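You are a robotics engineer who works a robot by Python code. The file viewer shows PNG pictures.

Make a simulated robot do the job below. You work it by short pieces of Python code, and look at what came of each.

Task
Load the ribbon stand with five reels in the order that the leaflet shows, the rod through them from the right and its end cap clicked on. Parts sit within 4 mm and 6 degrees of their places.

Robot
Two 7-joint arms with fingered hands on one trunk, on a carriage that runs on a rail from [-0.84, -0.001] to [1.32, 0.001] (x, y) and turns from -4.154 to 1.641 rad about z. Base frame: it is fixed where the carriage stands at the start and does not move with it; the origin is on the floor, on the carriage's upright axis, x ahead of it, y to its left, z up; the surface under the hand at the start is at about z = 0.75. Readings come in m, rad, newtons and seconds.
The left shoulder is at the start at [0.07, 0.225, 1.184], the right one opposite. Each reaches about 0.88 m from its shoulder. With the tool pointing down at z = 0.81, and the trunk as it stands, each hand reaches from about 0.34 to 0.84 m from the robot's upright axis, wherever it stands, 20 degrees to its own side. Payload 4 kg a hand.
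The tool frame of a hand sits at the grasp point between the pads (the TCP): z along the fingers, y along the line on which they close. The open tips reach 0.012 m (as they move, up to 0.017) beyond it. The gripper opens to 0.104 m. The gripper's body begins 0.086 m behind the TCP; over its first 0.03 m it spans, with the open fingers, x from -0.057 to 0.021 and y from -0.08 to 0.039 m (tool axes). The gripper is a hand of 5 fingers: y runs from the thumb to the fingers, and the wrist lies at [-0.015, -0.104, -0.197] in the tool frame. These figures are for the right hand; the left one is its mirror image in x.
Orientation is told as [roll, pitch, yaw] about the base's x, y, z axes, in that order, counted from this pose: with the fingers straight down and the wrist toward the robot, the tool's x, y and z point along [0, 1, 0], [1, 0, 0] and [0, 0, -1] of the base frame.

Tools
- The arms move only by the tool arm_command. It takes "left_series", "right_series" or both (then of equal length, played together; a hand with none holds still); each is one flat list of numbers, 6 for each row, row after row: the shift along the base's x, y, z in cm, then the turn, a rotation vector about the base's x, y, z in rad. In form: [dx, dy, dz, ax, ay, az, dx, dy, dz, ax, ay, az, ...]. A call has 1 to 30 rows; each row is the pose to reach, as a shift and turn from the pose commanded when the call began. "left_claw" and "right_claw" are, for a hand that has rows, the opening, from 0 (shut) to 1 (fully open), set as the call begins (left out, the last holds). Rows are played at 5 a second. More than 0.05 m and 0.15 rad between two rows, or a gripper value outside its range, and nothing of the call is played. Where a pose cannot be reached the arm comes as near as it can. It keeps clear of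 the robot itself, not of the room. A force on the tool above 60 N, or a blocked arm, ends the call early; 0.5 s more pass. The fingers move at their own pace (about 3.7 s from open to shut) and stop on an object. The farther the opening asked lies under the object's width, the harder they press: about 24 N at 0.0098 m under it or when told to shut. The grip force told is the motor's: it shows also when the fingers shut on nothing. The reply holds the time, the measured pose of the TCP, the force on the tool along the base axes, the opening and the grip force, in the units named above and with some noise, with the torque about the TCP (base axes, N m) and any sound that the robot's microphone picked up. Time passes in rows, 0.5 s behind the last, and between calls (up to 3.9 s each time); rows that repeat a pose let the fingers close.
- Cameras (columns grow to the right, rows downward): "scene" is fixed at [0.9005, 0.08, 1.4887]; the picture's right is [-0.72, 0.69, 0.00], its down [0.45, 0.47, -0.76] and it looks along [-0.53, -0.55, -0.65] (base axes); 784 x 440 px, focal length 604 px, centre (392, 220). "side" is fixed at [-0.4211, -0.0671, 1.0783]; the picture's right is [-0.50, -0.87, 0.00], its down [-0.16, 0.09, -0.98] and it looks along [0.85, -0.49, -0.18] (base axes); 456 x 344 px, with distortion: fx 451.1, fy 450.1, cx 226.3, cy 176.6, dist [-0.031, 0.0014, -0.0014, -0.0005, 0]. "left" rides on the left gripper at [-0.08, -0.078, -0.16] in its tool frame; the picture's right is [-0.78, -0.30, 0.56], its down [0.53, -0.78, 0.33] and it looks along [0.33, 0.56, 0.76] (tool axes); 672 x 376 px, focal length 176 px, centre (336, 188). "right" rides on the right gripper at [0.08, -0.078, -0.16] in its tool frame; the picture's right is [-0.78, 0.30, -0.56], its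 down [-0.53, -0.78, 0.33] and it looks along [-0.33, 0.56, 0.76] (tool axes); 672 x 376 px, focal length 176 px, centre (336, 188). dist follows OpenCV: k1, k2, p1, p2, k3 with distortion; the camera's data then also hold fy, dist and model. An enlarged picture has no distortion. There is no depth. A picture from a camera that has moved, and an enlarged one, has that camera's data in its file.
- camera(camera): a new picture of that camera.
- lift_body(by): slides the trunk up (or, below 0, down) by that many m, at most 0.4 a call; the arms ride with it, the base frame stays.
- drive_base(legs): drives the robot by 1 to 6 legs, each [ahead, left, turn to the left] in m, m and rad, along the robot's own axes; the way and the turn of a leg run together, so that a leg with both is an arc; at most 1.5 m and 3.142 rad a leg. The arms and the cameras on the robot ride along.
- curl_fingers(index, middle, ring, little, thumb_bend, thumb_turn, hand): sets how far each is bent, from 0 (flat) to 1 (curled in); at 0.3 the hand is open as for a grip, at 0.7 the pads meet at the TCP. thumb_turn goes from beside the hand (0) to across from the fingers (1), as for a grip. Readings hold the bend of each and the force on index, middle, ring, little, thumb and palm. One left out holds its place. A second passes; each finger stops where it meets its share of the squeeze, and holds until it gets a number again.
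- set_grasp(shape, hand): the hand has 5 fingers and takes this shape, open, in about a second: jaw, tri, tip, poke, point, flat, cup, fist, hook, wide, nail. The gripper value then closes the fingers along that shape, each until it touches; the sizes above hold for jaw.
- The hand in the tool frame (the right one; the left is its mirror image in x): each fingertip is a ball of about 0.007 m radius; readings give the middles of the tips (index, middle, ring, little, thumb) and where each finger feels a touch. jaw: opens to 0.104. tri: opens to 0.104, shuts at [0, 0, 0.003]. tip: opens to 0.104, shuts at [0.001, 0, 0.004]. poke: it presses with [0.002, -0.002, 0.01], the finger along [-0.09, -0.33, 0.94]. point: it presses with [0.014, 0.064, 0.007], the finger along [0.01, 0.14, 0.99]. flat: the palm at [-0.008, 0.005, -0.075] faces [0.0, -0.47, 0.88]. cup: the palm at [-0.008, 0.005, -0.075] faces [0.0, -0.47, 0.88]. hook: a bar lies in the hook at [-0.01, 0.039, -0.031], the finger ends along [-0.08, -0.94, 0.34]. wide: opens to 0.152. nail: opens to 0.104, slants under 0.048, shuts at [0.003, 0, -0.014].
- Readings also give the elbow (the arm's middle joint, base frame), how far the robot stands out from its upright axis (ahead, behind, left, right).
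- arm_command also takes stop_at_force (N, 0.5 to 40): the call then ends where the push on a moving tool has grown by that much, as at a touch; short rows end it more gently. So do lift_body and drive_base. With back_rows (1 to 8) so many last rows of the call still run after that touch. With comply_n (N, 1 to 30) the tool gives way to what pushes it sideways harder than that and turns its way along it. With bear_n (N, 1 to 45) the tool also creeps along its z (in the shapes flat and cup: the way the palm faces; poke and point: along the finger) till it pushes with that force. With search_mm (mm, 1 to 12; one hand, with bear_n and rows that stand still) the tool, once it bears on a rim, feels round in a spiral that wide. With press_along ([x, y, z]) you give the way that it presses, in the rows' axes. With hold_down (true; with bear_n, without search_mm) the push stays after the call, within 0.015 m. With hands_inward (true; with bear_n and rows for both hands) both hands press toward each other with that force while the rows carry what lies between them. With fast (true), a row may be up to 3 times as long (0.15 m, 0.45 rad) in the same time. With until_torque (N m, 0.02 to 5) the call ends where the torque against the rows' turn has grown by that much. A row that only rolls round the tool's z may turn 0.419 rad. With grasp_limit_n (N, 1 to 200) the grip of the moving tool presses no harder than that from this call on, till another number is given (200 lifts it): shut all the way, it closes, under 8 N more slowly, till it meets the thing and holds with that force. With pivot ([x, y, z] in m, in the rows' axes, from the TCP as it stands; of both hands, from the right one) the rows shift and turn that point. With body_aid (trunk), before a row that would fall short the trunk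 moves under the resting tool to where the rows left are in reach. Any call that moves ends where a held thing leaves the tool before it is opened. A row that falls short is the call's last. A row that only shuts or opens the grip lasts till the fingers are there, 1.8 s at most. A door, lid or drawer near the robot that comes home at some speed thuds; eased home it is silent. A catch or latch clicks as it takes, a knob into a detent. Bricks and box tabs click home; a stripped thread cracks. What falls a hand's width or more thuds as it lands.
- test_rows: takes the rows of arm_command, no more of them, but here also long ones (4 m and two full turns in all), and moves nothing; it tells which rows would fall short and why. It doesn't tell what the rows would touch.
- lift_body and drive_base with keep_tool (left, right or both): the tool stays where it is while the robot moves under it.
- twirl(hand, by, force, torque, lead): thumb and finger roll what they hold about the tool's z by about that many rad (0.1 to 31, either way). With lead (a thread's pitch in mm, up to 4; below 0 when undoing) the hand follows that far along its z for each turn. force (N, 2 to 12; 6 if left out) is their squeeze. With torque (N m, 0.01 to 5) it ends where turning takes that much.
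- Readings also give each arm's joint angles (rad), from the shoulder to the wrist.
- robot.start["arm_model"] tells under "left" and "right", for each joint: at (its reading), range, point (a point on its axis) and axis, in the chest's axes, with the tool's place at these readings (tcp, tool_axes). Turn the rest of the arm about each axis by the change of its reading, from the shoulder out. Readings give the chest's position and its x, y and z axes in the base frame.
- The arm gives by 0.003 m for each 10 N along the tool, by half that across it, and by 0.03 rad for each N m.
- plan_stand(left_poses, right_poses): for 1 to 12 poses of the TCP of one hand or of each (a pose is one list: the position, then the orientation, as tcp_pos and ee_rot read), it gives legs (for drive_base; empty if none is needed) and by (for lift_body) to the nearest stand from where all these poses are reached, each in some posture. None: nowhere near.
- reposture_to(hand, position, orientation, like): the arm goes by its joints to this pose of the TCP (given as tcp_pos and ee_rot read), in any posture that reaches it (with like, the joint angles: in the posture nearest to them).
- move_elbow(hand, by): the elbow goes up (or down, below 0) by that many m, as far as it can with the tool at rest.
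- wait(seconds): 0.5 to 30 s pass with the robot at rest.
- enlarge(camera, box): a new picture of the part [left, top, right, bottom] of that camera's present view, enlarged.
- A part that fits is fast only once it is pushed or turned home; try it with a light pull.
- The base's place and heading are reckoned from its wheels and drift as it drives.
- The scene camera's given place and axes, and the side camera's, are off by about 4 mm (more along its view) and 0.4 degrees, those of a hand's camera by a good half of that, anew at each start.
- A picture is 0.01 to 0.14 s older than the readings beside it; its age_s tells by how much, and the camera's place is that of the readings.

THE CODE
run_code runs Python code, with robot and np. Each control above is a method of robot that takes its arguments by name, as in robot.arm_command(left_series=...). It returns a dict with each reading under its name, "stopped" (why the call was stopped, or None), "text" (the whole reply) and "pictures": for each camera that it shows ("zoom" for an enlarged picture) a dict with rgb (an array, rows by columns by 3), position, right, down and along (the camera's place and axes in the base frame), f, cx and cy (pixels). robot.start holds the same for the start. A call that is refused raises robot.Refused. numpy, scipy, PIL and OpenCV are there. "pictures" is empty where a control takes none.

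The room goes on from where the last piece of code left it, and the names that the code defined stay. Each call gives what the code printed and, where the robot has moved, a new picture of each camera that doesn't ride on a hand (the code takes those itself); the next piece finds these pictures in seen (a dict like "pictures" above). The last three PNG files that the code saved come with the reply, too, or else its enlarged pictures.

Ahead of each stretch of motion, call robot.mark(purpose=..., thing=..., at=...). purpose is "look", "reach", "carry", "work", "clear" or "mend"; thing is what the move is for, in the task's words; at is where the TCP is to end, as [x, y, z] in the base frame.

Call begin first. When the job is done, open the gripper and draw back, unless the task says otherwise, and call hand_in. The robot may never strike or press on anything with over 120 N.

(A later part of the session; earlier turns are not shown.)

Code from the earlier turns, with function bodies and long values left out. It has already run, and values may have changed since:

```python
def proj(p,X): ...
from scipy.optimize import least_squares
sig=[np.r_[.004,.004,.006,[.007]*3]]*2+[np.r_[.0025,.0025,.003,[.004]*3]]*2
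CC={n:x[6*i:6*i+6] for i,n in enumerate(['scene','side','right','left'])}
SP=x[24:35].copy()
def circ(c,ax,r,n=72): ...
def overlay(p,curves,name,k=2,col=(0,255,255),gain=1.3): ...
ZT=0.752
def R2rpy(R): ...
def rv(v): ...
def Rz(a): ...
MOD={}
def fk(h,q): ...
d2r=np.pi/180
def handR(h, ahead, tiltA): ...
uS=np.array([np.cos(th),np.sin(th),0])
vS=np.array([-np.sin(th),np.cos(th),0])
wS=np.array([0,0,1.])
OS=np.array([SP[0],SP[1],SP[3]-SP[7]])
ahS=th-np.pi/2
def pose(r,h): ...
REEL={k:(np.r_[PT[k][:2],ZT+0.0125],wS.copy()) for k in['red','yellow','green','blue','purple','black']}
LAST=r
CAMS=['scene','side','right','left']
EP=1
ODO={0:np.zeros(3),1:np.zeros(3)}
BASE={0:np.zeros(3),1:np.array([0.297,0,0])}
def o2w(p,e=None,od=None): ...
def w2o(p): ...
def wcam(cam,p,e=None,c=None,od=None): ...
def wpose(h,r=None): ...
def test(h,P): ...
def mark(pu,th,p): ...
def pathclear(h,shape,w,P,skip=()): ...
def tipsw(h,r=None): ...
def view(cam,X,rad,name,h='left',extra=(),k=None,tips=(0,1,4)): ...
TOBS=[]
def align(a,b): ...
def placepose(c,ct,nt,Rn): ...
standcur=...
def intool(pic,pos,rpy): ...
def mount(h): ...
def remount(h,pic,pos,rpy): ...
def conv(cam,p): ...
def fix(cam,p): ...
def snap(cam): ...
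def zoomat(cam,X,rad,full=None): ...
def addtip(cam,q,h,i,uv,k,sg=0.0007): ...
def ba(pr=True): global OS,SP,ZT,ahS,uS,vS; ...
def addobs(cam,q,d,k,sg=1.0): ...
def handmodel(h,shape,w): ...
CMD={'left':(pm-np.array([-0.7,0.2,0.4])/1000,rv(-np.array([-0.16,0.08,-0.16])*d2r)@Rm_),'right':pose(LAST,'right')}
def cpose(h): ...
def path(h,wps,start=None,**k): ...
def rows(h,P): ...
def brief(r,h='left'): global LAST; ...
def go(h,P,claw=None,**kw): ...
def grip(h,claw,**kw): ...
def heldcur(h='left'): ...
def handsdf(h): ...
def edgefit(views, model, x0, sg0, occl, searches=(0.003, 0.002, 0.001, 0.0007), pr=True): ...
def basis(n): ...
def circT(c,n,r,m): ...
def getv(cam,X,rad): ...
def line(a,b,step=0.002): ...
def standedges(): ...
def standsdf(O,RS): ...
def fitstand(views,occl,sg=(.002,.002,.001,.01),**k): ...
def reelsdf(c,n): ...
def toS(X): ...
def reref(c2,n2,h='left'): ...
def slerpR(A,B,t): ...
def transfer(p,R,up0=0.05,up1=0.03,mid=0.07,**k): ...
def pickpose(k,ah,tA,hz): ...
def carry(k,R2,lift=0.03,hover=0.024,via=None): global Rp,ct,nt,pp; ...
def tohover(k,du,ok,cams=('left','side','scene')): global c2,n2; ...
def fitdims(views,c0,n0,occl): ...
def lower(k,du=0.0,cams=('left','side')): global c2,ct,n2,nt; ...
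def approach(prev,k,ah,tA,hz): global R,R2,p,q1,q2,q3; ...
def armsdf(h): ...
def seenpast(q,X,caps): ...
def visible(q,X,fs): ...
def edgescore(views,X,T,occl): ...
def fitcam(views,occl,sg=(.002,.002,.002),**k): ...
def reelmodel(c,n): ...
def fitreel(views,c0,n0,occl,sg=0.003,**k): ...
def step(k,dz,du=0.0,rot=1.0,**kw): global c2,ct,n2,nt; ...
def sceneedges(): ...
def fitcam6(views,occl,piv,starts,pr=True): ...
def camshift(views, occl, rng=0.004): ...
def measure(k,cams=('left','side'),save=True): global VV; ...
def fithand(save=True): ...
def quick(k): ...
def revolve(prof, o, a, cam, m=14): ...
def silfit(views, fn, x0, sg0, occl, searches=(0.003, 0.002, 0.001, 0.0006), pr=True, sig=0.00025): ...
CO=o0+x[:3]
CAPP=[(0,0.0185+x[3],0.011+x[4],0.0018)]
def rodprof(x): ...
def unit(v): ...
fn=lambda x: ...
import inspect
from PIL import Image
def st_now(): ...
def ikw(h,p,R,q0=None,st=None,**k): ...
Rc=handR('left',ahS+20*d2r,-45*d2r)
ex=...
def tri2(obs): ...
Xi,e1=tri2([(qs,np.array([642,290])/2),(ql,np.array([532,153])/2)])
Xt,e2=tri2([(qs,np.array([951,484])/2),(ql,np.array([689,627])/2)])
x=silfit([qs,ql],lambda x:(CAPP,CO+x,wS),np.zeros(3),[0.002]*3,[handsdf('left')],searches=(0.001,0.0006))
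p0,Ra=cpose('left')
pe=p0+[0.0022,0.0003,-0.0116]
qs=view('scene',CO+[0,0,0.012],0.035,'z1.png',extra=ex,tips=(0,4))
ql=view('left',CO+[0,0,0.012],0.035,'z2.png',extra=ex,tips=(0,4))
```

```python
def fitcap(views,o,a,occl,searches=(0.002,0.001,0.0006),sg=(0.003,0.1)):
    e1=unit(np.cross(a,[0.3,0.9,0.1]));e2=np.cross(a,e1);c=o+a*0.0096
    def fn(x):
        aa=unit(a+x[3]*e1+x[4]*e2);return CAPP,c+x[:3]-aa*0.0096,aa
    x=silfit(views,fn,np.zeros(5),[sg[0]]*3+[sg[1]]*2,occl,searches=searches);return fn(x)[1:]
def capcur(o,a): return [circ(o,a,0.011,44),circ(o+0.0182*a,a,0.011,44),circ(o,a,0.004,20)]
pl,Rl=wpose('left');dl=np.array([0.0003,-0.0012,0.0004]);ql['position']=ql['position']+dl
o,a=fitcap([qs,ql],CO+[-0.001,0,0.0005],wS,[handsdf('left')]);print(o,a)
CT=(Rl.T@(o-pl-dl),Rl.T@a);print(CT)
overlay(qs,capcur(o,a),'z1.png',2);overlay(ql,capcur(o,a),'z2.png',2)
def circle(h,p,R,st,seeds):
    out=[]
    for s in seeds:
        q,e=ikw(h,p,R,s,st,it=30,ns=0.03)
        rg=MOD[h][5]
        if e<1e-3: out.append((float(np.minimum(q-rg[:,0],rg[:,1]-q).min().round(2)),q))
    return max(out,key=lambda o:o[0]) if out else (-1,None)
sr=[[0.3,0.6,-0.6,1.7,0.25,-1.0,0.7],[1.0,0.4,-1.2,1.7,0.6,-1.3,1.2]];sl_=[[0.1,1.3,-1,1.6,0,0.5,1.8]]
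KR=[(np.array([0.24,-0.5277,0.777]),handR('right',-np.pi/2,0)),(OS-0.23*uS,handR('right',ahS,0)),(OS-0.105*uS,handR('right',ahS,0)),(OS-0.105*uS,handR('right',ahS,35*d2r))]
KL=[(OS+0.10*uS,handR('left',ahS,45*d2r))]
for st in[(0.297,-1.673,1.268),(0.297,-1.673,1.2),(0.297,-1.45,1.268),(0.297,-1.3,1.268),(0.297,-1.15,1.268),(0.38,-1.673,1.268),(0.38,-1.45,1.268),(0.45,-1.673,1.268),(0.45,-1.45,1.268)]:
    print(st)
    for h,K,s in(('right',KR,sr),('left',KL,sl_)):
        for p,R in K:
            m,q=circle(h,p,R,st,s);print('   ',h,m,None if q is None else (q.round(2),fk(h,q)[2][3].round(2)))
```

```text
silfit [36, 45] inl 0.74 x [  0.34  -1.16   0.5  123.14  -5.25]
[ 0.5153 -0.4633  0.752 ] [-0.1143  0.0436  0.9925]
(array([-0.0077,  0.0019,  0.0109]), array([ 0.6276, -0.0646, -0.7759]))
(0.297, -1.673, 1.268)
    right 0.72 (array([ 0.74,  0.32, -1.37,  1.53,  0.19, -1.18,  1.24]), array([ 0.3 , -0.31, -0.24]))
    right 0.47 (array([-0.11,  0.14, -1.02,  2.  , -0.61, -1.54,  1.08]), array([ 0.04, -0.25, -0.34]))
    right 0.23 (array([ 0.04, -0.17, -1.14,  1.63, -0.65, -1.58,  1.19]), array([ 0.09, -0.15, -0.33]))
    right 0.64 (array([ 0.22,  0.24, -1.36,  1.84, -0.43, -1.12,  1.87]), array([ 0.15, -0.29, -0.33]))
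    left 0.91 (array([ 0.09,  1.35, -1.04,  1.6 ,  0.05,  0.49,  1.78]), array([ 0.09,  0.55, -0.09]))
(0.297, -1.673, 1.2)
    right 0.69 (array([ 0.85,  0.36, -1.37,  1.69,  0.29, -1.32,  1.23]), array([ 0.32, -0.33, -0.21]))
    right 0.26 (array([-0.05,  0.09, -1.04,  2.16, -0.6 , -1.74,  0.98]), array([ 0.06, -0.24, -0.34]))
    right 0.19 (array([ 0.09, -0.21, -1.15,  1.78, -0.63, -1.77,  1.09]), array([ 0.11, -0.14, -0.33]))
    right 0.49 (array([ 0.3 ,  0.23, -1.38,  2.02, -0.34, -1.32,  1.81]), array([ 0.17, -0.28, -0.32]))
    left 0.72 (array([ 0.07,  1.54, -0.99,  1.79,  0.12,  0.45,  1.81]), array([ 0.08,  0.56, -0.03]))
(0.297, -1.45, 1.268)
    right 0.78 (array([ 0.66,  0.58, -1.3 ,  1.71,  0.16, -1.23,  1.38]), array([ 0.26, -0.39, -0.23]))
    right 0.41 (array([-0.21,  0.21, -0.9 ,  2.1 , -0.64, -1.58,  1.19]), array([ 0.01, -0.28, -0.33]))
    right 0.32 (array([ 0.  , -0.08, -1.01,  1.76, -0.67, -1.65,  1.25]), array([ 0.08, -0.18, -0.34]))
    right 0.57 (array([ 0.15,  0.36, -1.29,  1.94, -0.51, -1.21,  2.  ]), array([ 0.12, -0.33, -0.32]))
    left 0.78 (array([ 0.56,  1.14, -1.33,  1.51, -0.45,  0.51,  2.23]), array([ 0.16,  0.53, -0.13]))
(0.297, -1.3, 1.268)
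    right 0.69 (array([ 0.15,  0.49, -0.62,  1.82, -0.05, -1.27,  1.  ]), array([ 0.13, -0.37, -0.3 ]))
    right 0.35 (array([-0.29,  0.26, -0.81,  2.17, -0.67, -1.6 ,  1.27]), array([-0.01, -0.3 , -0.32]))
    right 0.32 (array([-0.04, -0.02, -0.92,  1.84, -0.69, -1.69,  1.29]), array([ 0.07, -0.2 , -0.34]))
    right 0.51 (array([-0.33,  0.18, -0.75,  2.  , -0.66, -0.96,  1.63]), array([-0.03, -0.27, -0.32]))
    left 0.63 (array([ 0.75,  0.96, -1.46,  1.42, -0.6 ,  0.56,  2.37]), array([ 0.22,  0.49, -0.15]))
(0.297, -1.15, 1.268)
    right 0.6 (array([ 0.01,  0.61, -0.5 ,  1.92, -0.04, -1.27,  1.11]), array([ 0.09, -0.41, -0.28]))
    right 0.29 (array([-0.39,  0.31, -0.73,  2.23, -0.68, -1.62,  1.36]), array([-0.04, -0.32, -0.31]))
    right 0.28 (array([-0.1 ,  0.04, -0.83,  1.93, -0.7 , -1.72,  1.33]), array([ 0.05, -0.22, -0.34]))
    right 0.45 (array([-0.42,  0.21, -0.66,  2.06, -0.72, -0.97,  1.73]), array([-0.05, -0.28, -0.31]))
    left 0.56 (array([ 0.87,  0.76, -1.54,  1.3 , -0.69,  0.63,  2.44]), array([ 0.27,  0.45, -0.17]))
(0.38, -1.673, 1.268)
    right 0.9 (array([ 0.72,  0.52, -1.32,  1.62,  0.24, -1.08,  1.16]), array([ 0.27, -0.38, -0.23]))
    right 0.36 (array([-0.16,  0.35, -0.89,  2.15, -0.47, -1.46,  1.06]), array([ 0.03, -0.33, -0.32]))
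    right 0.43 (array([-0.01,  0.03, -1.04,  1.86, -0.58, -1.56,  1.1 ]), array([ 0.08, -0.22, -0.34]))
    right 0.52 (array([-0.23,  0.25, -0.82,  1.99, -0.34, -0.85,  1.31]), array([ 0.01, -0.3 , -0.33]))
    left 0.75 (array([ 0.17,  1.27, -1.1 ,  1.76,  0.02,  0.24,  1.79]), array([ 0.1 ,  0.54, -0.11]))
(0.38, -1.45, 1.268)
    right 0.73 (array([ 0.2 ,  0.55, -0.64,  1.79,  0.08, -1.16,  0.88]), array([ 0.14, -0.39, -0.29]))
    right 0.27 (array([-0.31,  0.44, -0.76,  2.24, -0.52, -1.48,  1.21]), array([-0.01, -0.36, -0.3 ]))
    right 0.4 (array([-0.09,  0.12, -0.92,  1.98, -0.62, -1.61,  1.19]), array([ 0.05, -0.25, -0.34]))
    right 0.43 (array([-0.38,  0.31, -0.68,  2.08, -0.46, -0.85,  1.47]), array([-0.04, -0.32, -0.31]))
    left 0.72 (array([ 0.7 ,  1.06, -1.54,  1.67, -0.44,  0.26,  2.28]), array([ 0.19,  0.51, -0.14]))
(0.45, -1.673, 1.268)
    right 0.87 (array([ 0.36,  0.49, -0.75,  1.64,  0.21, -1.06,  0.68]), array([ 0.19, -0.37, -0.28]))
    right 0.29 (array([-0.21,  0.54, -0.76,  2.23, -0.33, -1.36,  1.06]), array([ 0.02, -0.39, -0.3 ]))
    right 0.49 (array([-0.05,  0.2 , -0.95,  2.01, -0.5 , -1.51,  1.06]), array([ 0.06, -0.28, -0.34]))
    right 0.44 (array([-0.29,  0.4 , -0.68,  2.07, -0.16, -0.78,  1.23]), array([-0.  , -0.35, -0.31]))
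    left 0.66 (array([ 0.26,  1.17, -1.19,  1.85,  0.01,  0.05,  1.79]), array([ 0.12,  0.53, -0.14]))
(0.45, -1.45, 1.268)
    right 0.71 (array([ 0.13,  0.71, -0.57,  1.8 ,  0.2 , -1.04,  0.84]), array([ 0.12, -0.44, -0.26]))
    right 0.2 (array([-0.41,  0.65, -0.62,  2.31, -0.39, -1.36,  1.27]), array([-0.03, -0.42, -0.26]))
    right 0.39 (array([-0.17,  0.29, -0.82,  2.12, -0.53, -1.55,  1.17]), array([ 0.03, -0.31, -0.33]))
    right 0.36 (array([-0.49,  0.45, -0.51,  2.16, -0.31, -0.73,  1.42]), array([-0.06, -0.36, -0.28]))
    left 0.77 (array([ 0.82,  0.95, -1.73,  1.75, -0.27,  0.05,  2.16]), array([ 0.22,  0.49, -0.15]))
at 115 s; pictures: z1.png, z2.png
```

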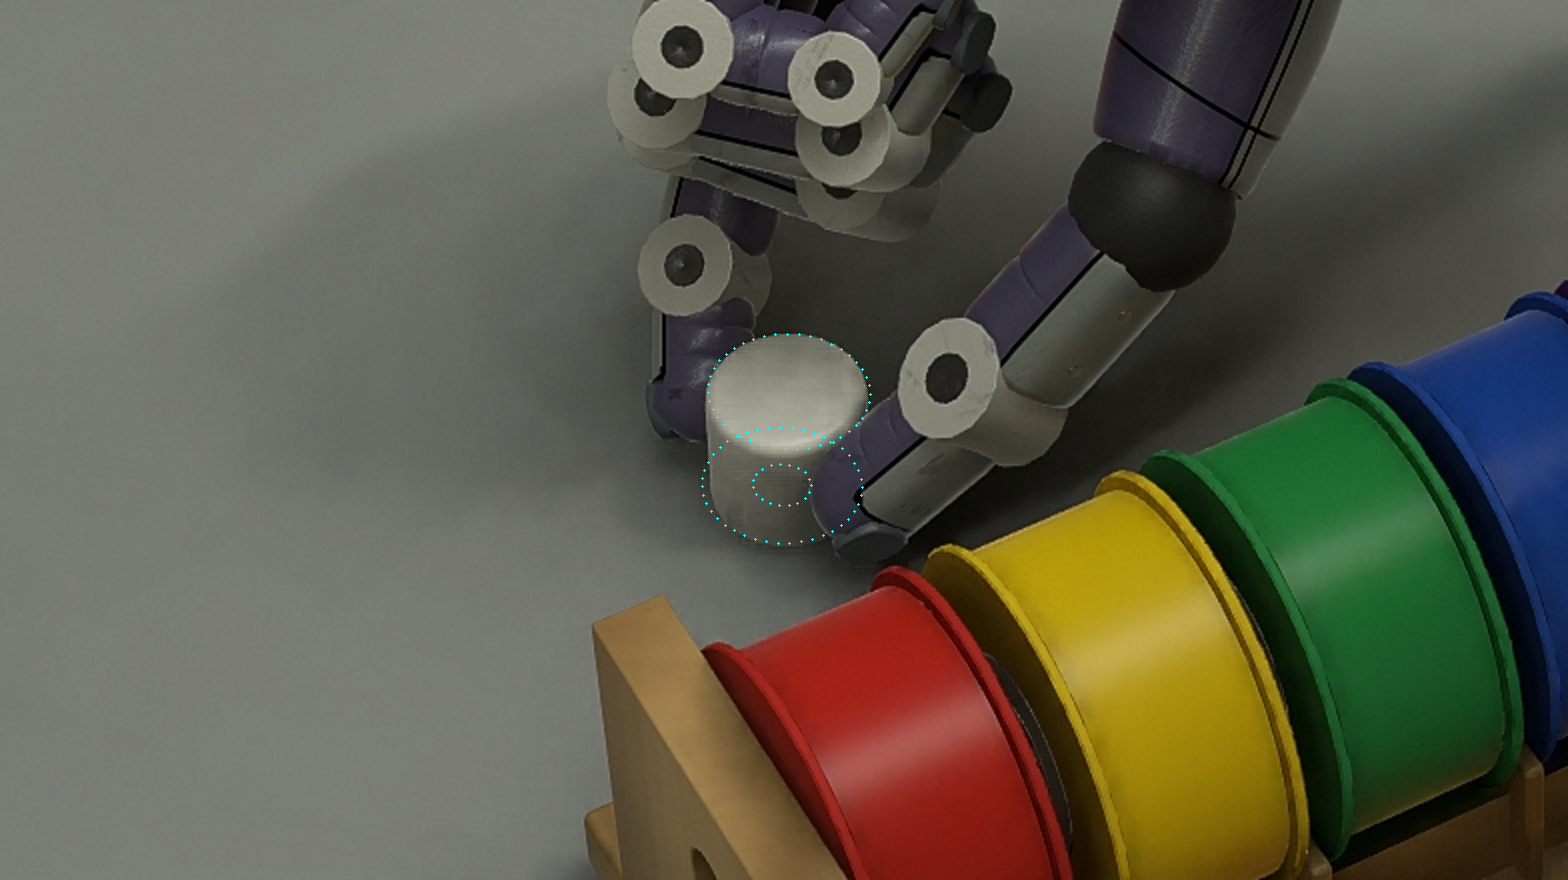

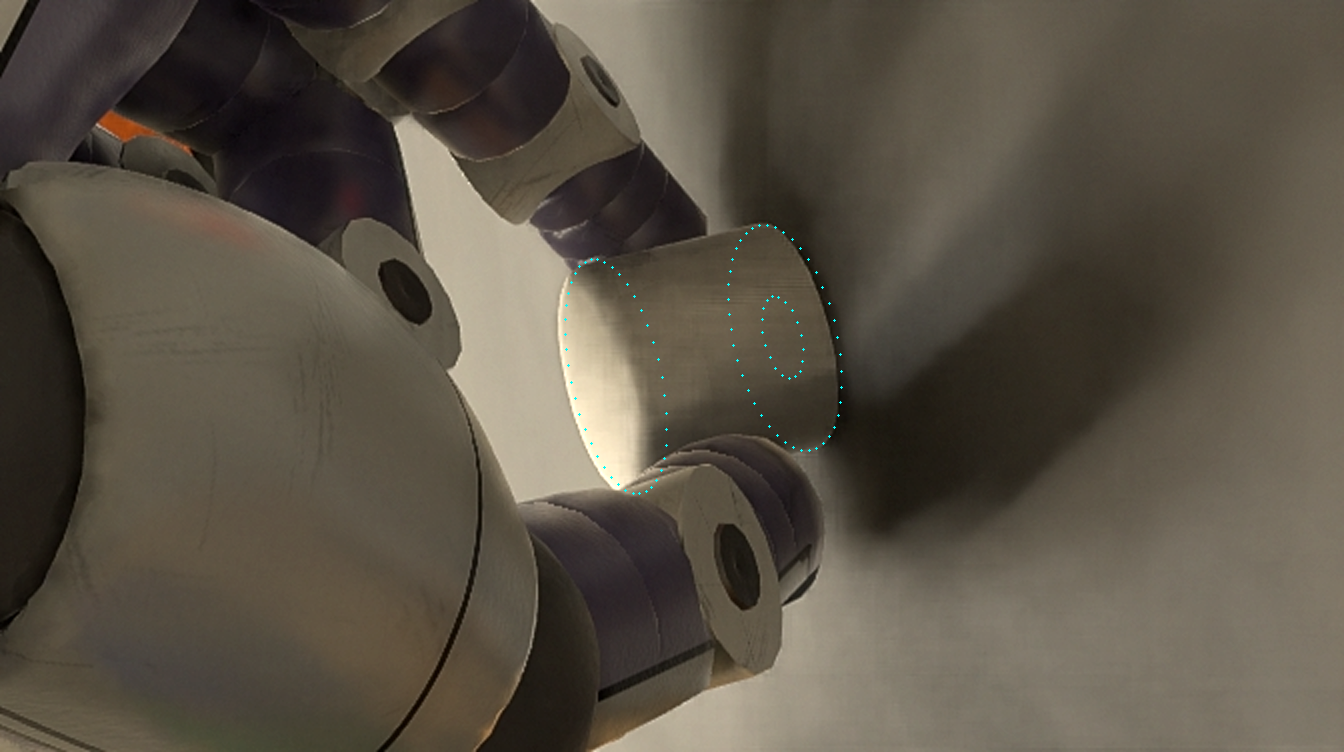

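```python
a=unit(wS*0.6+a*0.4);o=CO+[-0.0006,-0.0008,0.0006];CT=(Rl.T@(o-pl-dl),Rl.T@a)
def ps(K): return [[float(v) for v in np.r_[w2o(p),R2rpy(R)]] for p,R in K]
for pit in(0,10,20):
    K=[(p,rv(uS*pit*d2r)@R if i else R) for i,(p,R) in enumerate(KR)]
    r=robot.plan_stand(left_poses=ps(KL),right_poses=ps(K));print(pit,r['text'])
K=KR+[(OS-0.06*uS+0.02*vS,handR('right',ahS,0))]
print(robot.plan_stand(left_poses=ps(KL),right_poses=ps(K))['text'])
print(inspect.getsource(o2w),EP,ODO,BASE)
```

```text
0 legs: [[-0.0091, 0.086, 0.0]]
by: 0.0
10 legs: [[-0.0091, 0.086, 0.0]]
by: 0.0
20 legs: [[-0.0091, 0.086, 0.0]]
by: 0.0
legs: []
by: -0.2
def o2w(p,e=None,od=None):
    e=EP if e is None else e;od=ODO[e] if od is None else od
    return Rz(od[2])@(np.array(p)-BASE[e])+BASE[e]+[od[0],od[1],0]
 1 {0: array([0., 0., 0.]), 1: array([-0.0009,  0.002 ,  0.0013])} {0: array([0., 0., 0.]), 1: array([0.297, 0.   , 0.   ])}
at 115 s; pictures: scene, side
```

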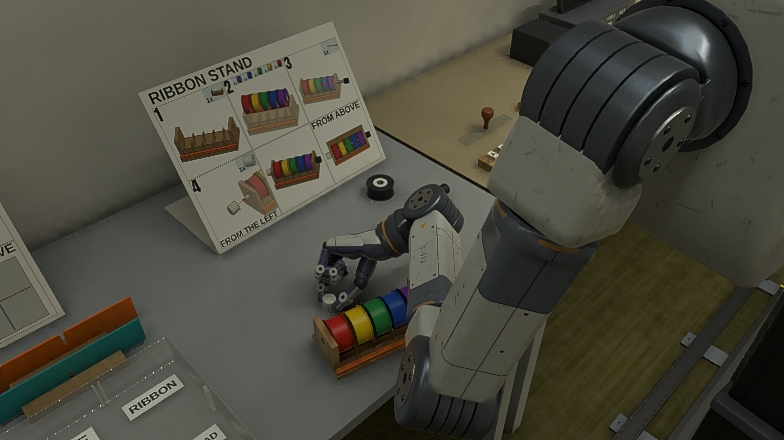

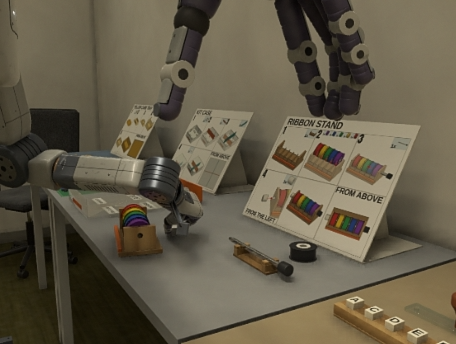

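```python
def cappose(face_u,pit,CT_=None,off=np.zeros(3)):
    ot,at_=CT_ or CT;R=rv(uS*pit*d2r)@handR('left',ahS,45*d2r);R=align(R@at_,uS)@R
    return OS+face_u*uS+off-R@ot,R
def segd(a,b,c,d):
    s=np.linspace(0,1,60)[:,None];return np.linalg.norm((a+(b-a)*s)[:,None]-(c+(d-c)*s)[None],axis=2).min()
def jw(h,q,st): return fk(h,q)[2]@Rz(st[1]).T+[st[0],0,st[2]]
st0=st_now();st1=(st0[0]+0.12,)+st0[1:];cs=np.array([0.9005,0.08,1.4887])
p0,Ra=cpose('left')
for pit in(-20,-10,0,10,20,30):
    pw,Rw=cappose(0.120,pit);Rm_=slerpR(Ra,Rw,0.5);pm=np.array([0.512,-0.44,0.862])
    P1=path('left',[(p0+[0,0,0.025],Ra),(pm,Rm_)]);P2=path('left',[(pw+[0,0,0.02],Rw),(pw,Rw)],start=(pm+[0.12,0,0],Rm_))
    q=np.array(LAST['left_joint angles']);Q=[]
    for P,st in((P1,st0),(P2,st1)):
        for p,R in P: q,e=ikw('left',p,R,q,st,it=10,ns=0.002);Q.append(q)
    W=jw('left',q,st1)
    print(pit,len(P1),len(P2),Q[len(P1)-1].round(2),q.round(2),abs(np.diff(Q,axis=0)).max().round(2),W[3].round(2),[[round(float(segd(cs,X,W[i],W[j])),3) for i,j in((1,3),(3,5))] for X in(OS+0.1*uS,OS-0.1*uS)])
    print('    ',pathclear('left','tip',0.018,P1[1:]+P2,('cap',))[:4])
```

```text
-20 9 9 [-0.27  0.68 -0.17  2.25  0.25 -1.09  0.55] [ 0.14  1.2  -1.16  1.63  0.57  0.58  1.01] 0.59 [ 0.94 -0.15  1.13] [[0.01, 0.169], [0.027, 0.256]]
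     [(5.6, 'box', 'wrist', 16), (28.0, 'table', 'thtip', 16), (32.0, 'green', 'thumb', 0), (32.4, 'yellow', 'thumb', 0)]
-10 9 9 [-0.21  0.6  -0.15  2.24  0.3  -1.25  0.48] [-0.42  0.7  -0.02  1.68  1.94 -0.72 -0.67] 0.37 [ 0.86 -0.03  1.02] [[0.075, 0.155], [0.018, 0.249]]
     [(13.1, 'box', 'palm', 16), (30.9, 'table', 'thtip', 16), (32.1, 'green', 'thumb', 0), (32.3, 'base', 'thtip', 0)]
0 9 8 [-0.15  0.52 -0.12  2.21  0.31 -1.41  0.43] [-0.36  0.54  0.13  1.71  1.55 -0.99 -0.32] 0.24 [ 0.82 -0.03  0.99] [[0.089, 0.138], [0.025, 0.236]]
     [(16.7, 'box', 'palm', 15), (32.2, 'base', 'thtip', 0), (32.3, 'green', 'thumb', 0), (32.7, 'table', 'lit', 15)]
10 8 8 [-0.08  0.45 -0.11  2.18  0.29 -1.55  0.39] [-0.26  0.4   0.24  1.72  1.3  -1.26 -0.13] 0.19 [ 0.78 -0.04  0.96] [[0.097, 0.12], [0.028, 0.219]]
     [(17.2, 'box', 'palm', 14), (29.3, 'table', 'lit', 14), (33.2, 'green', 'thumb', 0), (33.6, 'yellow', 'thumb', 0)]
20 8 8 [-0.02  0.38 -0.09  2.14  0.26 -1.68  0.37] [-0.16  0.3   0.31  1.7   1.11 -1.51 -0.  ] 0.18 [ 0.74 -0.07  0.95] [[0.1, 0.101], [0.027, 0.201]]
     [(16.8, 'box', 'palm', 14), (26.1, 'table', 'lit', 14), (33.4, 'green', 'thumb', 0), (33.8, 'yellow', 'thumb', 0)]
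30 8 8 [ 0.04  0.33 -0.09  2.09  0.23 -1.8   0.34] [-0.05  0.23  0.35  1.65  0.95 -1.71  0.08] 0.16 [ 0.72 -0.1   0.94] [[0.099, 0.083], [0.024, 0.183]]
     [(15.9, 'box', 'palm', 14), (23.2, 'table', 'lit', 14), (33.7, 'green', 'thumb', 0), (34.1, 'yellow', 'thumb', 0)]
at 115 s; pictures: none, as the robot has not moved
```

```python
pw,Rw=cappose(0.118,5);Rm_=slerpR(Ra,Rw,0.5);pm=np.array([0.512,-0.445,0.858])
P1=path('left',[(p0+[0,0,0.025],Ra),(pm,Rm_)],vs=0.03)
print(pathclear('left','tip',0.018,P1,('cap',)));t=test('left',P1)
if 'every row' in t['text']:
    mark('carry','end cap',pw);r=go('left',P1)
    if not r['stopped'] and r['left_width']>0.014:
        psi=LAST['robot x, y, heading'][2];leg=Rz(-psi)@np.array([0.12,0.0001,0])
        r=robot.drive_base(legs=[[float(leg[0]),float(leg[1]),0.0]]);brief(r,'left');print(r['text'])
        BASE[2]=BASE[1].copy();ODO[2]=ODO[1].copy();EP=2
        for h in('left','right'):CMD[h]=pose(r,h)
    q=snap('left');Image.fromarray(q['rgb']).resize((1344,752)).save('z1.png')
```

```text
[(11.3, 'table', 'idxtip', 0), (18.9, 'base', 'thumb', 0), (30.7, 'div', 'thumb', 0), (31.6, 'green', 'thumb', 1), (32.1, 'yellow', 'thumb', 1)]
9 rows: every row is in reach
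left fingertips at the last pose, as now bent (base frame): [[0.512, -0.461, 0.854], [0.522, -0.45, 0.913], [0.538, -0.449, 0.921], [0.549, -0.45, 0.927], [0.513, -0.432, 0.859]]
t 117.1 stopped None heard None {'tcp_pos': [0.5122, -0.4468, 0.8607], 'ee_rot': [-0.014, 0.13, -1.629], 'force': [1.3, -0.2, 0.2], 'moment': [-0.01, 0.01, -0.02], 'width': 0.0173, 'grip_force': 14.0, 'bend': [0.64, 1.0, 1.0, 1.0, 0.64, 1.0], 'finger forces': [12.7, 0.0, 0.1, 0.1, 12.6, 0.1], 'fingertips': [[-0.0014, 0.0153, 0.0037], [0.0088, -0.0018, -0.0585], [0.0244, -0.0038, -0.066], [0.0367, -0.0055, -0.0707], [-0.0014, -0.0158, 0.0025]], 'touch': [[-0.0009, 0.0106, 0.0026], None, None, None, [0.0005, -0.0097, 0.0024]], 'joint angles': [-0.098, 0.487, -0.131, 2.183, 0.3, -1.484, 0.422], 'elbow': [0.6735, -0.0982, 0.9678]}
  err mm [-0.1  0.5  2.7] deg [ 0.32 -0.11  0.12]
t 118.8 stopped None heard None {'tcp_pos': [0.6266, -0.4458, 0.8611], 'ee_rot': [-0.015, 0.13, -1.634], 'force': [-0.2, -1.0, 0.5], 'moment': [0.01, 0.02, -0.01], 'width': 0.0173, 'grip_force': 13.5, 'bend': [0.64, 1.0, 1.0, 1.0, 0.64, 1.0], 'finger forces': [12.7, 0.0, 0.0, 0.0, 12.6, 0.1], 'fingertips': [[-0.0014, 0.0153, 0.0037], [0.0088, -0.0018, -0.0585], [0.0244, -0.0038, -0.066], [0.0367, -0.0055, -0.0707], [-0.0014, -0.0158, 0.0025]], 'touch': [[-0.0012, 0.011, 0.004], None, None, None, [-0.0003, -0.0092, 0.0031]], 'joint angles': [-0.098, 0.487, -0.129, 2.183, 0.298, -1.484, 0.422], 'elbow': [0.79, -0.1002, 0.966]}
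time: 118.8
left_tcp_pos: [0.6266, -0.4458, 0.8611]
left_ee_rot: [-0.015, 0.13, -1.634]
left_force: [-0.2, -1.0, 0.5]
left_moment: [0.01, 0.02, -0.01]
left_width: 0.0173
left_grip_force: 13.5
left_shape: tip
left_bend: [0.64, 1.0, 1.0, 1.0, 0.64, 1.0]
left_finger forces: [12.7, 0.0, 0.0, 0.0, 12.6, 0.1]
left_fingertips: [[-0.0014, 0.0153, 0.0037], [0.0088, -0.0018, -0.0585], [0.0244, -0.0038, -0.066], [0.0367, -0.0055, -0.0707], [-0.0014, -0.0158, 0.0025]]
left_touch: [[-0.0012, 0.011, 0.004], -, -, -, [-0.0003, -0.0092, 0.0031]]
left_joint angles: [-0.098, 0.487, -0.129, 2.183, 0.298, -1.484, 0.422]
left_elbow: [0.79, -0.1002, 0.966]
right_tcp_pos: [-0.0501, -0.2327, 1.0718]
right_ee_rot: [-0.001, 0.0, -1.678]
right_force: [0.5, 0.5, -0.2]
right_moment: [0.0, 0.03, 0.0]
right_width: 0.1037
right_grip_force: 0.0
right_shape: jaw
right_bend: [0.3, 0.3, 0.3, 0.3, 0.3, 0.97]
right_finger forces: [0.1, 0.0, 0.0, 0.1, 0.0, 0.0]
right_fingertips: [[0.0062, 0.0576, 0.0032], [-0.011, 0.0585, 0.0043], [-0.0274, 0.0589, 0.0003], [-0.0432, 0.0575, -0.0195], [-0.0007, -0.0586, 0.0018]]
right_joint angles: [0.377, 2.529, -1.122, 2.484, 0.443, -0.005, 1.491]
right_elbow: [-0.0124, 0.067, 1.5216]
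trunk travel left (down, up): [-0.763, 0.177]
robot x, y, heading: [0.4139, 0.0035, -1.678]
stands out: [0.475, 0.248, 1.133, 1.479]
chest position: [0.4171, 0.0012, 1.2664]
chest axes: [[-0.1087, -0.9941, 0.0002], [0.9941, -0.1087, -0.0016], [0.0016, 0.0, 1.0]]
at 119 s; pictures: scene, side, z1.png
```

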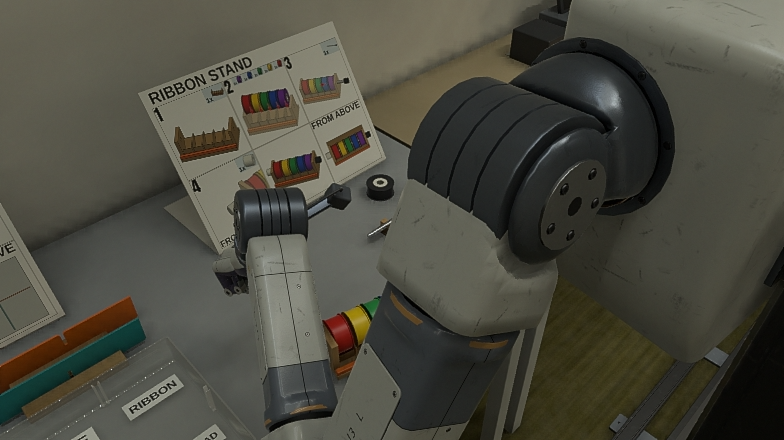

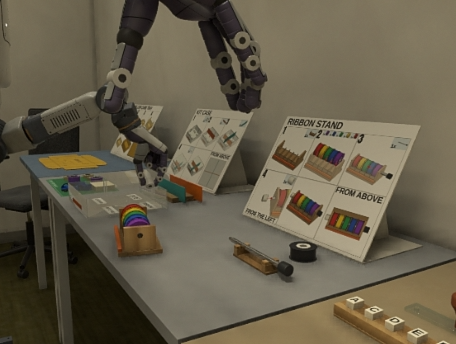

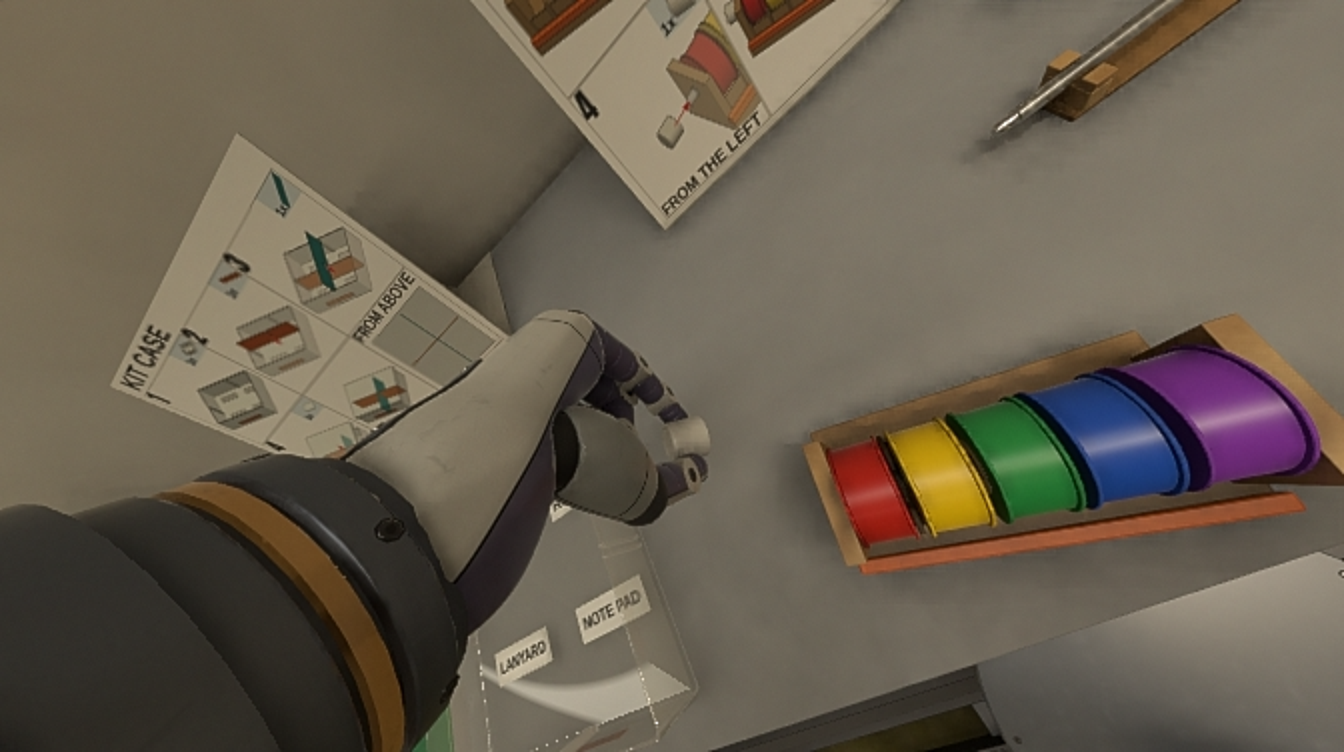

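```python
RS=np.c_[uS,vS,wS]
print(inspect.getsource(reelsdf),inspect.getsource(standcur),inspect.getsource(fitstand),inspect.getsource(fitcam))
def allreels(): return [reelsdf(*REEL[k]) for k in('red','yellow','green','blue','purple')]
ql=getv('left',OS,0.075);x=camshift([ql],allreels()+[handsdf('left')],rng=0.006);ql['position']=ql['position']-RS@x;print(RS@x*1000);overlay(ql,standcur(),'z1.png',2)
pr_,Rr_=wpose('right');qr=view('right',pr_,0.075,'z2.png',h='right',tips=(0,1,4))
qd=view('side',pr_,0.06,'z3.png',h='right',tips=(0,1,2,3,4))
Rp=handR('right',-np.pi/2,0);ph=np.array([0.245,-0.5277,0.83])
p0,Ra=cpose('right')
for via in([0,-0.04,-0.05],[-0.02,-0.08,-0.08],[0.03,-0.1,-0.1]):
    P=path('right',[(p0+via,Ra),(ph,Rp)]);test('right',P)
```

```text
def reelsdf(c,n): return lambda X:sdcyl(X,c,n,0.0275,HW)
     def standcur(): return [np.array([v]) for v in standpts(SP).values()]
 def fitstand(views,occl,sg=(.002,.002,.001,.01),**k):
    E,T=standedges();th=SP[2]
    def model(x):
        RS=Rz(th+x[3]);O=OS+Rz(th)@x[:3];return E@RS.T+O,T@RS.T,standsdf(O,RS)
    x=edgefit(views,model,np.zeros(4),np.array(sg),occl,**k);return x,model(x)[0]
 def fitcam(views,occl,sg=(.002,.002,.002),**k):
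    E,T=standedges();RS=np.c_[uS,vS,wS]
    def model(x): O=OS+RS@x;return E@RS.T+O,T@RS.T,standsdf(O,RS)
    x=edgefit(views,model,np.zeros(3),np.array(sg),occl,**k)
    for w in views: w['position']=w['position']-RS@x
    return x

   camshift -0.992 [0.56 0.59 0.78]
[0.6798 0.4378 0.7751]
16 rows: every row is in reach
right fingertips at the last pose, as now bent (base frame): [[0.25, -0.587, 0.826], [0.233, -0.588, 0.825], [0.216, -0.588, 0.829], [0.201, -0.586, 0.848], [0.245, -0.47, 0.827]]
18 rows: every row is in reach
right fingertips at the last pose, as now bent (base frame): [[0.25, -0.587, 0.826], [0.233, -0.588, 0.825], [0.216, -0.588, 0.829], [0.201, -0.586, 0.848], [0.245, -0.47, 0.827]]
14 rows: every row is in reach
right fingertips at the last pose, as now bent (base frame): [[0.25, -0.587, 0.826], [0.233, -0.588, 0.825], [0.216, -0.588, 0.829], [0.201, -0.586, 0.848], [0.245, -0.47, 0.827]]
at 119 s; pictures: scene, side, z1.png, z2.png, z3.png
```

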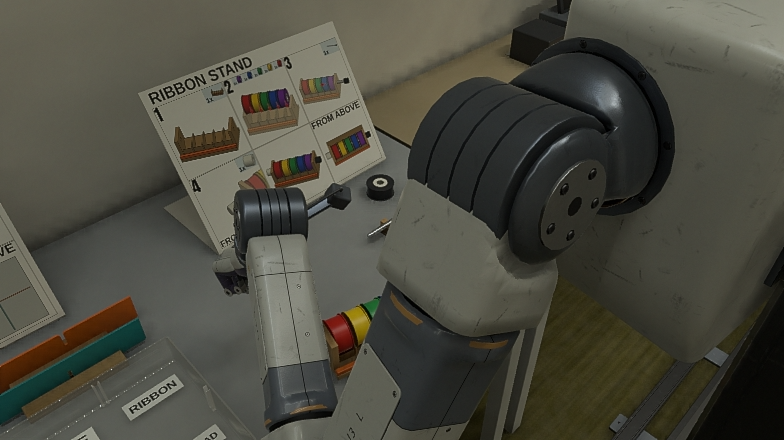

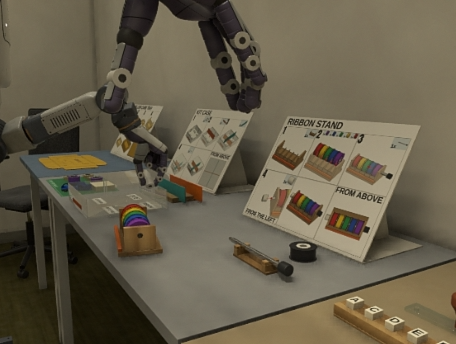

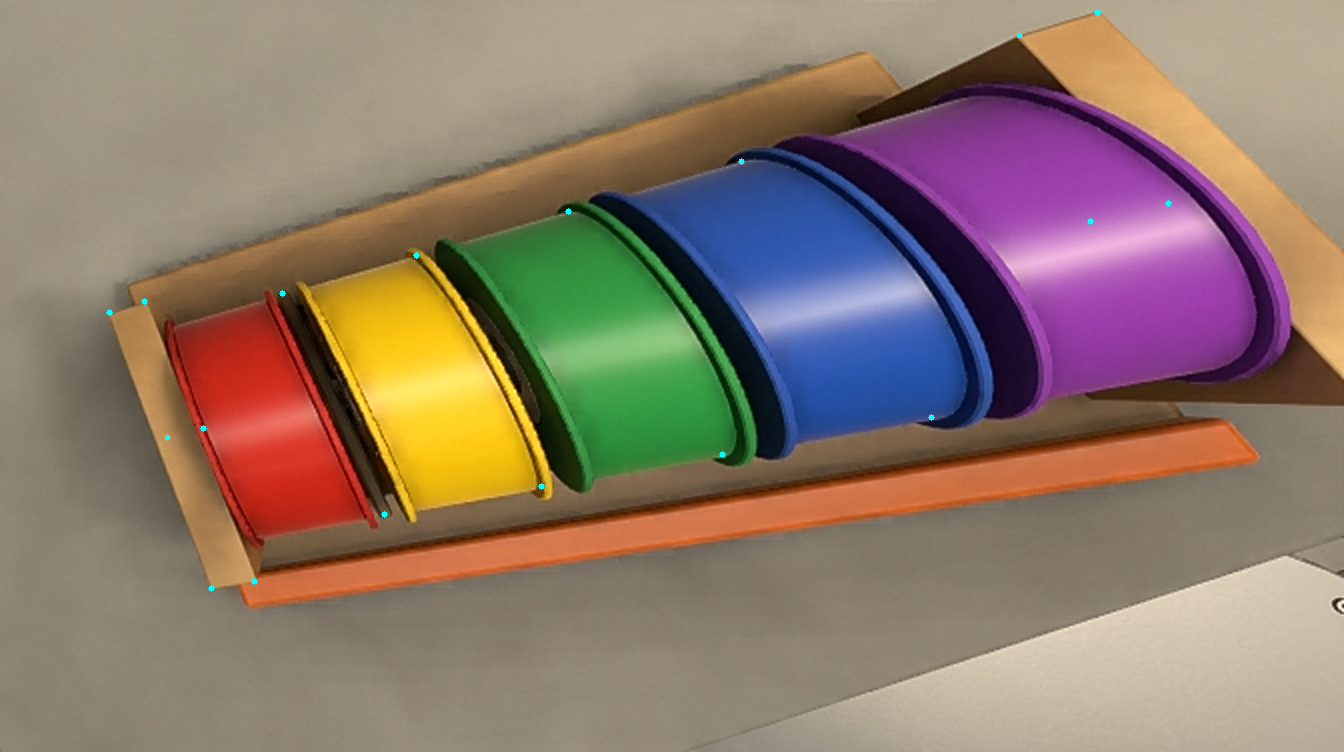

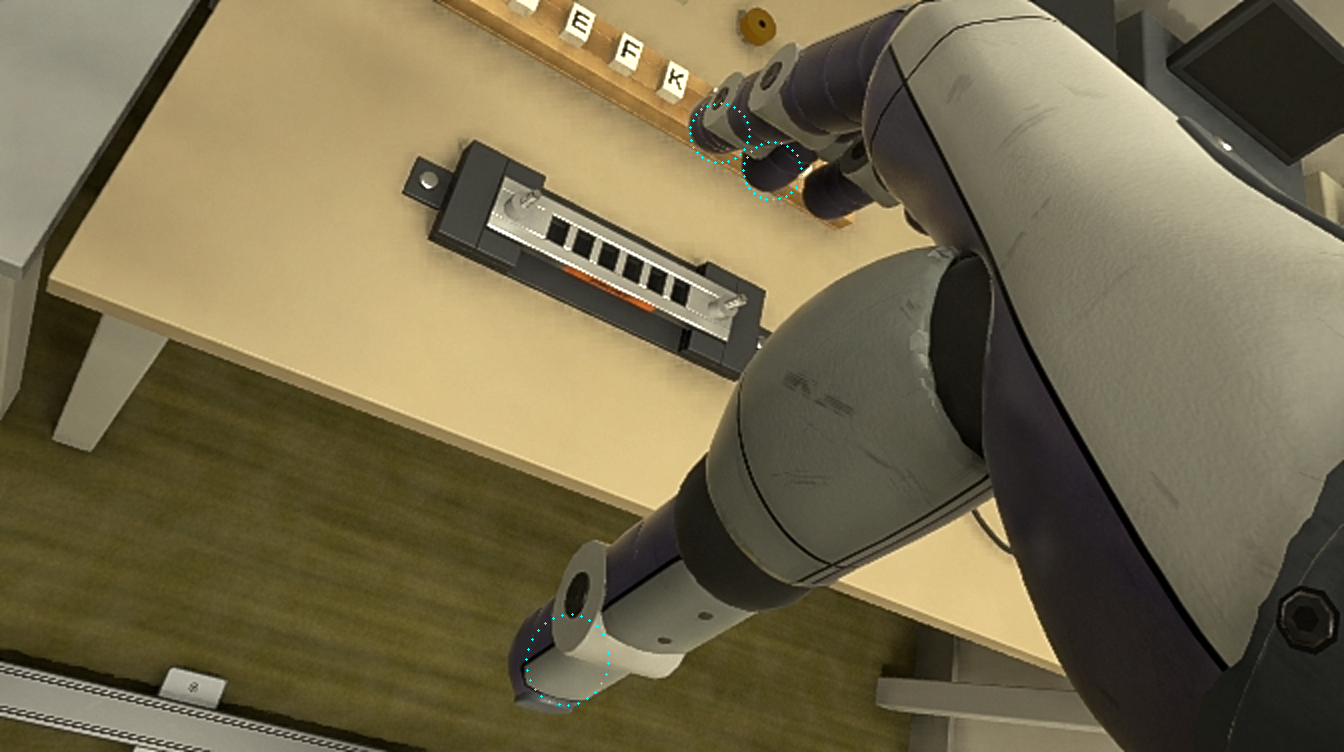

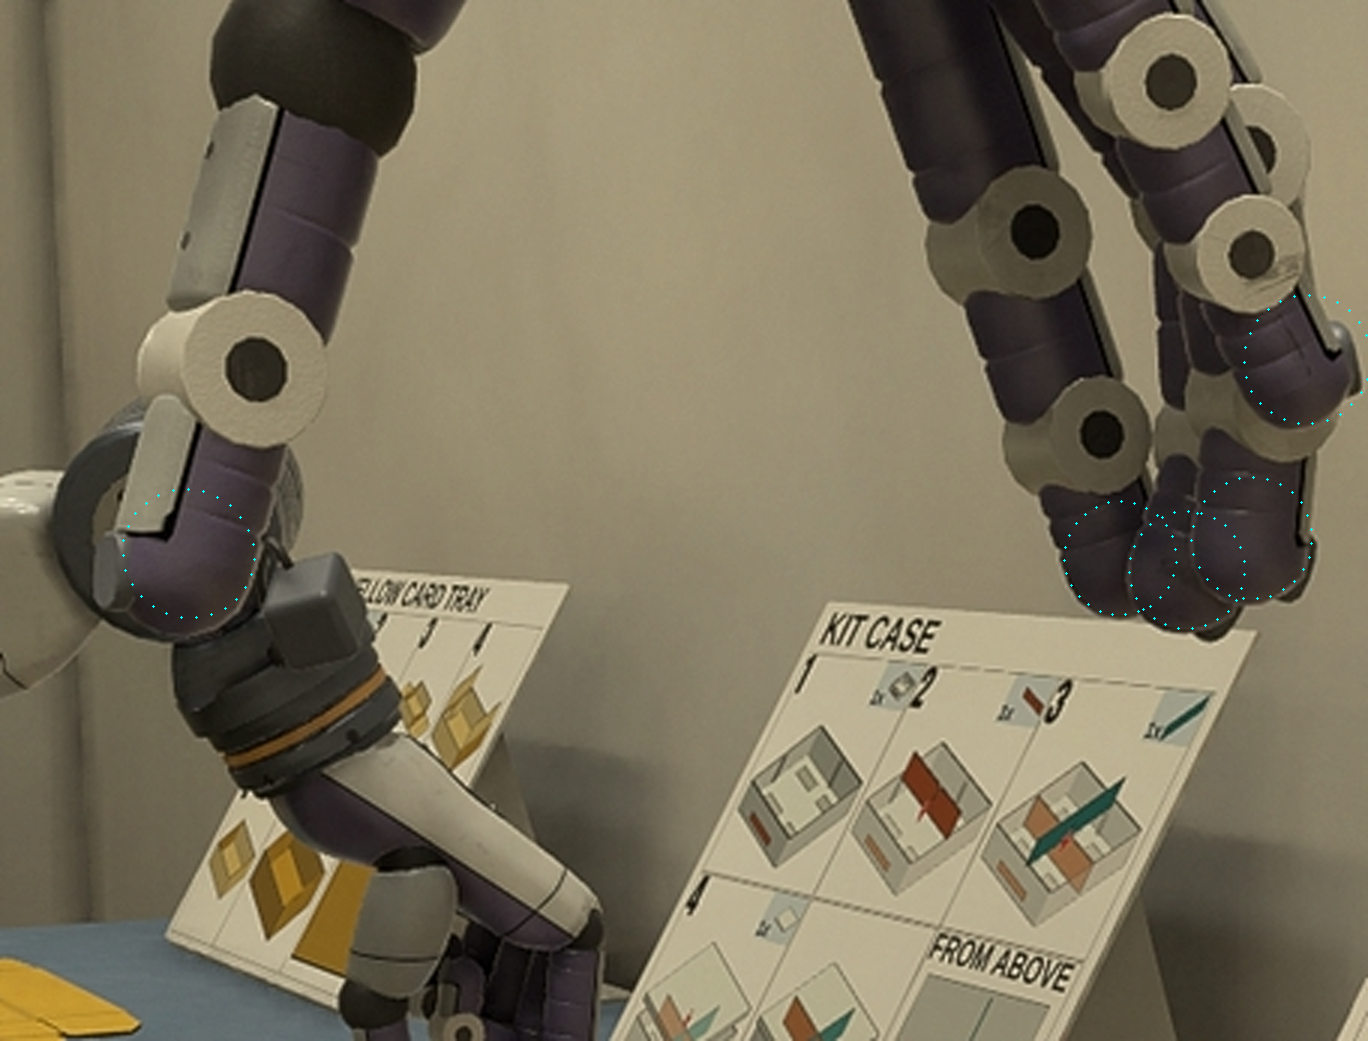

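```python
for i,uv in((0,(716,127)),(1,(770,165)),(4,(559,660))): addtip('right',qr,'right',i,uv,2,0.0005)
print(CC['right'],sig[CAMS.index('right')])
KEEP=dict(CC={k:v.copy() for k,v in CC.items()},SP=SP.copy(),OS=OS.copy(),uS=uS.copy(),vS=vS.copy(),ahS=ahS,ZT=ZT,ODO={k:v.copy() for k,v in ODO.items()})
RT=[t for t in TOBS if t[0]=='right'];print(len(RT))
def calr(extra=()):
    c0=KEEP['CC']['right']
    def res(c):
        r=[]
        for cam,e,p,X,uv,sg,pid in [t for t in TOBS if t[0]=='right']:
            r+=list((proj({**wcam(cam,p,e,c),'f':p['f'],'cx':p['cx'],'cy':p['cy']},o2w(X,e))[0]-uv)/sg)
        return np.r_[r,(c-c0)/sig[CAMS.index('right')]]
    s=least_squares(res,c0,x_scale=0.01);CC['right']=s.x;print(s.x,s.fun.round(1))
calr()
p0,Ra=cpose('right');xg=0.248;pg=np.array([xg,-0.5277,0.7772])
for pit in(0,10,-10):
    Ri=rv(uS*pit*d2r)@handR('right',ahS,0);Rk=rv(uS*pit*d2r)@handR('right',ahS,48*d2r)
    W=[(p0+[0.03,-0.1,-0.1],Ra),(pg+[0,0,0.07],Rp),(pg,Rp),(pg+[0,0,0.04],Rp),(OS-0.225*uS,Ri),(OS-0.16*uS,Ri),(OS-0.105*uS,Ri),(OS-0.20*uS,Rk),(OS-0.15*uS,Rk),(OS-0.10*uS,Rk)]
    test('right',W)
```

```text
[-0.0006  0.0009 -0.0059 -0.0018 -0.0013  0.0033] [0.0025 0.0025 0.003  0.004  0.004  0.004 ]
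3
[ 0.0004  0.002  -0.003  -0.0026 -0.0014  0.0027] [ 0.   0.  -0.3  0.2  0.3 -0.2  0.4  0.5  0.9 -0.2 -0.  -0.2]
10 rows: every row is in reach
right fingertips at the last pose, as now bent (base frame): [[0.397, -0.402, 0.796], [0.386, -0.401, 0.783], [0.372, -0.397, 0.773], [0.349, -0.39, 0.775], [0.42, -0.288, 0.793]]
10 rows: every row is in reach
right fingertips at the last pose, as now bent (base frame): [[0.397, -0.402, 0.786], [0.387, -0.398, 0.773], [0.373, -0.393, 0.763], [0.35, -0.386, 0.765], [0.42, -0.288, 0.803]]
10 rows: every row is in reach
right fingertips at the last pose, as now bent (base frame): [[0.397, -0.401, 0.806], [0.386, -0.402, 0.793], [0.372, -0.4, 0.784], [0.349, -0.392, 0.785], [0.42, -0.289, 0.782]]
at 119 s; pictures: scene, side
```

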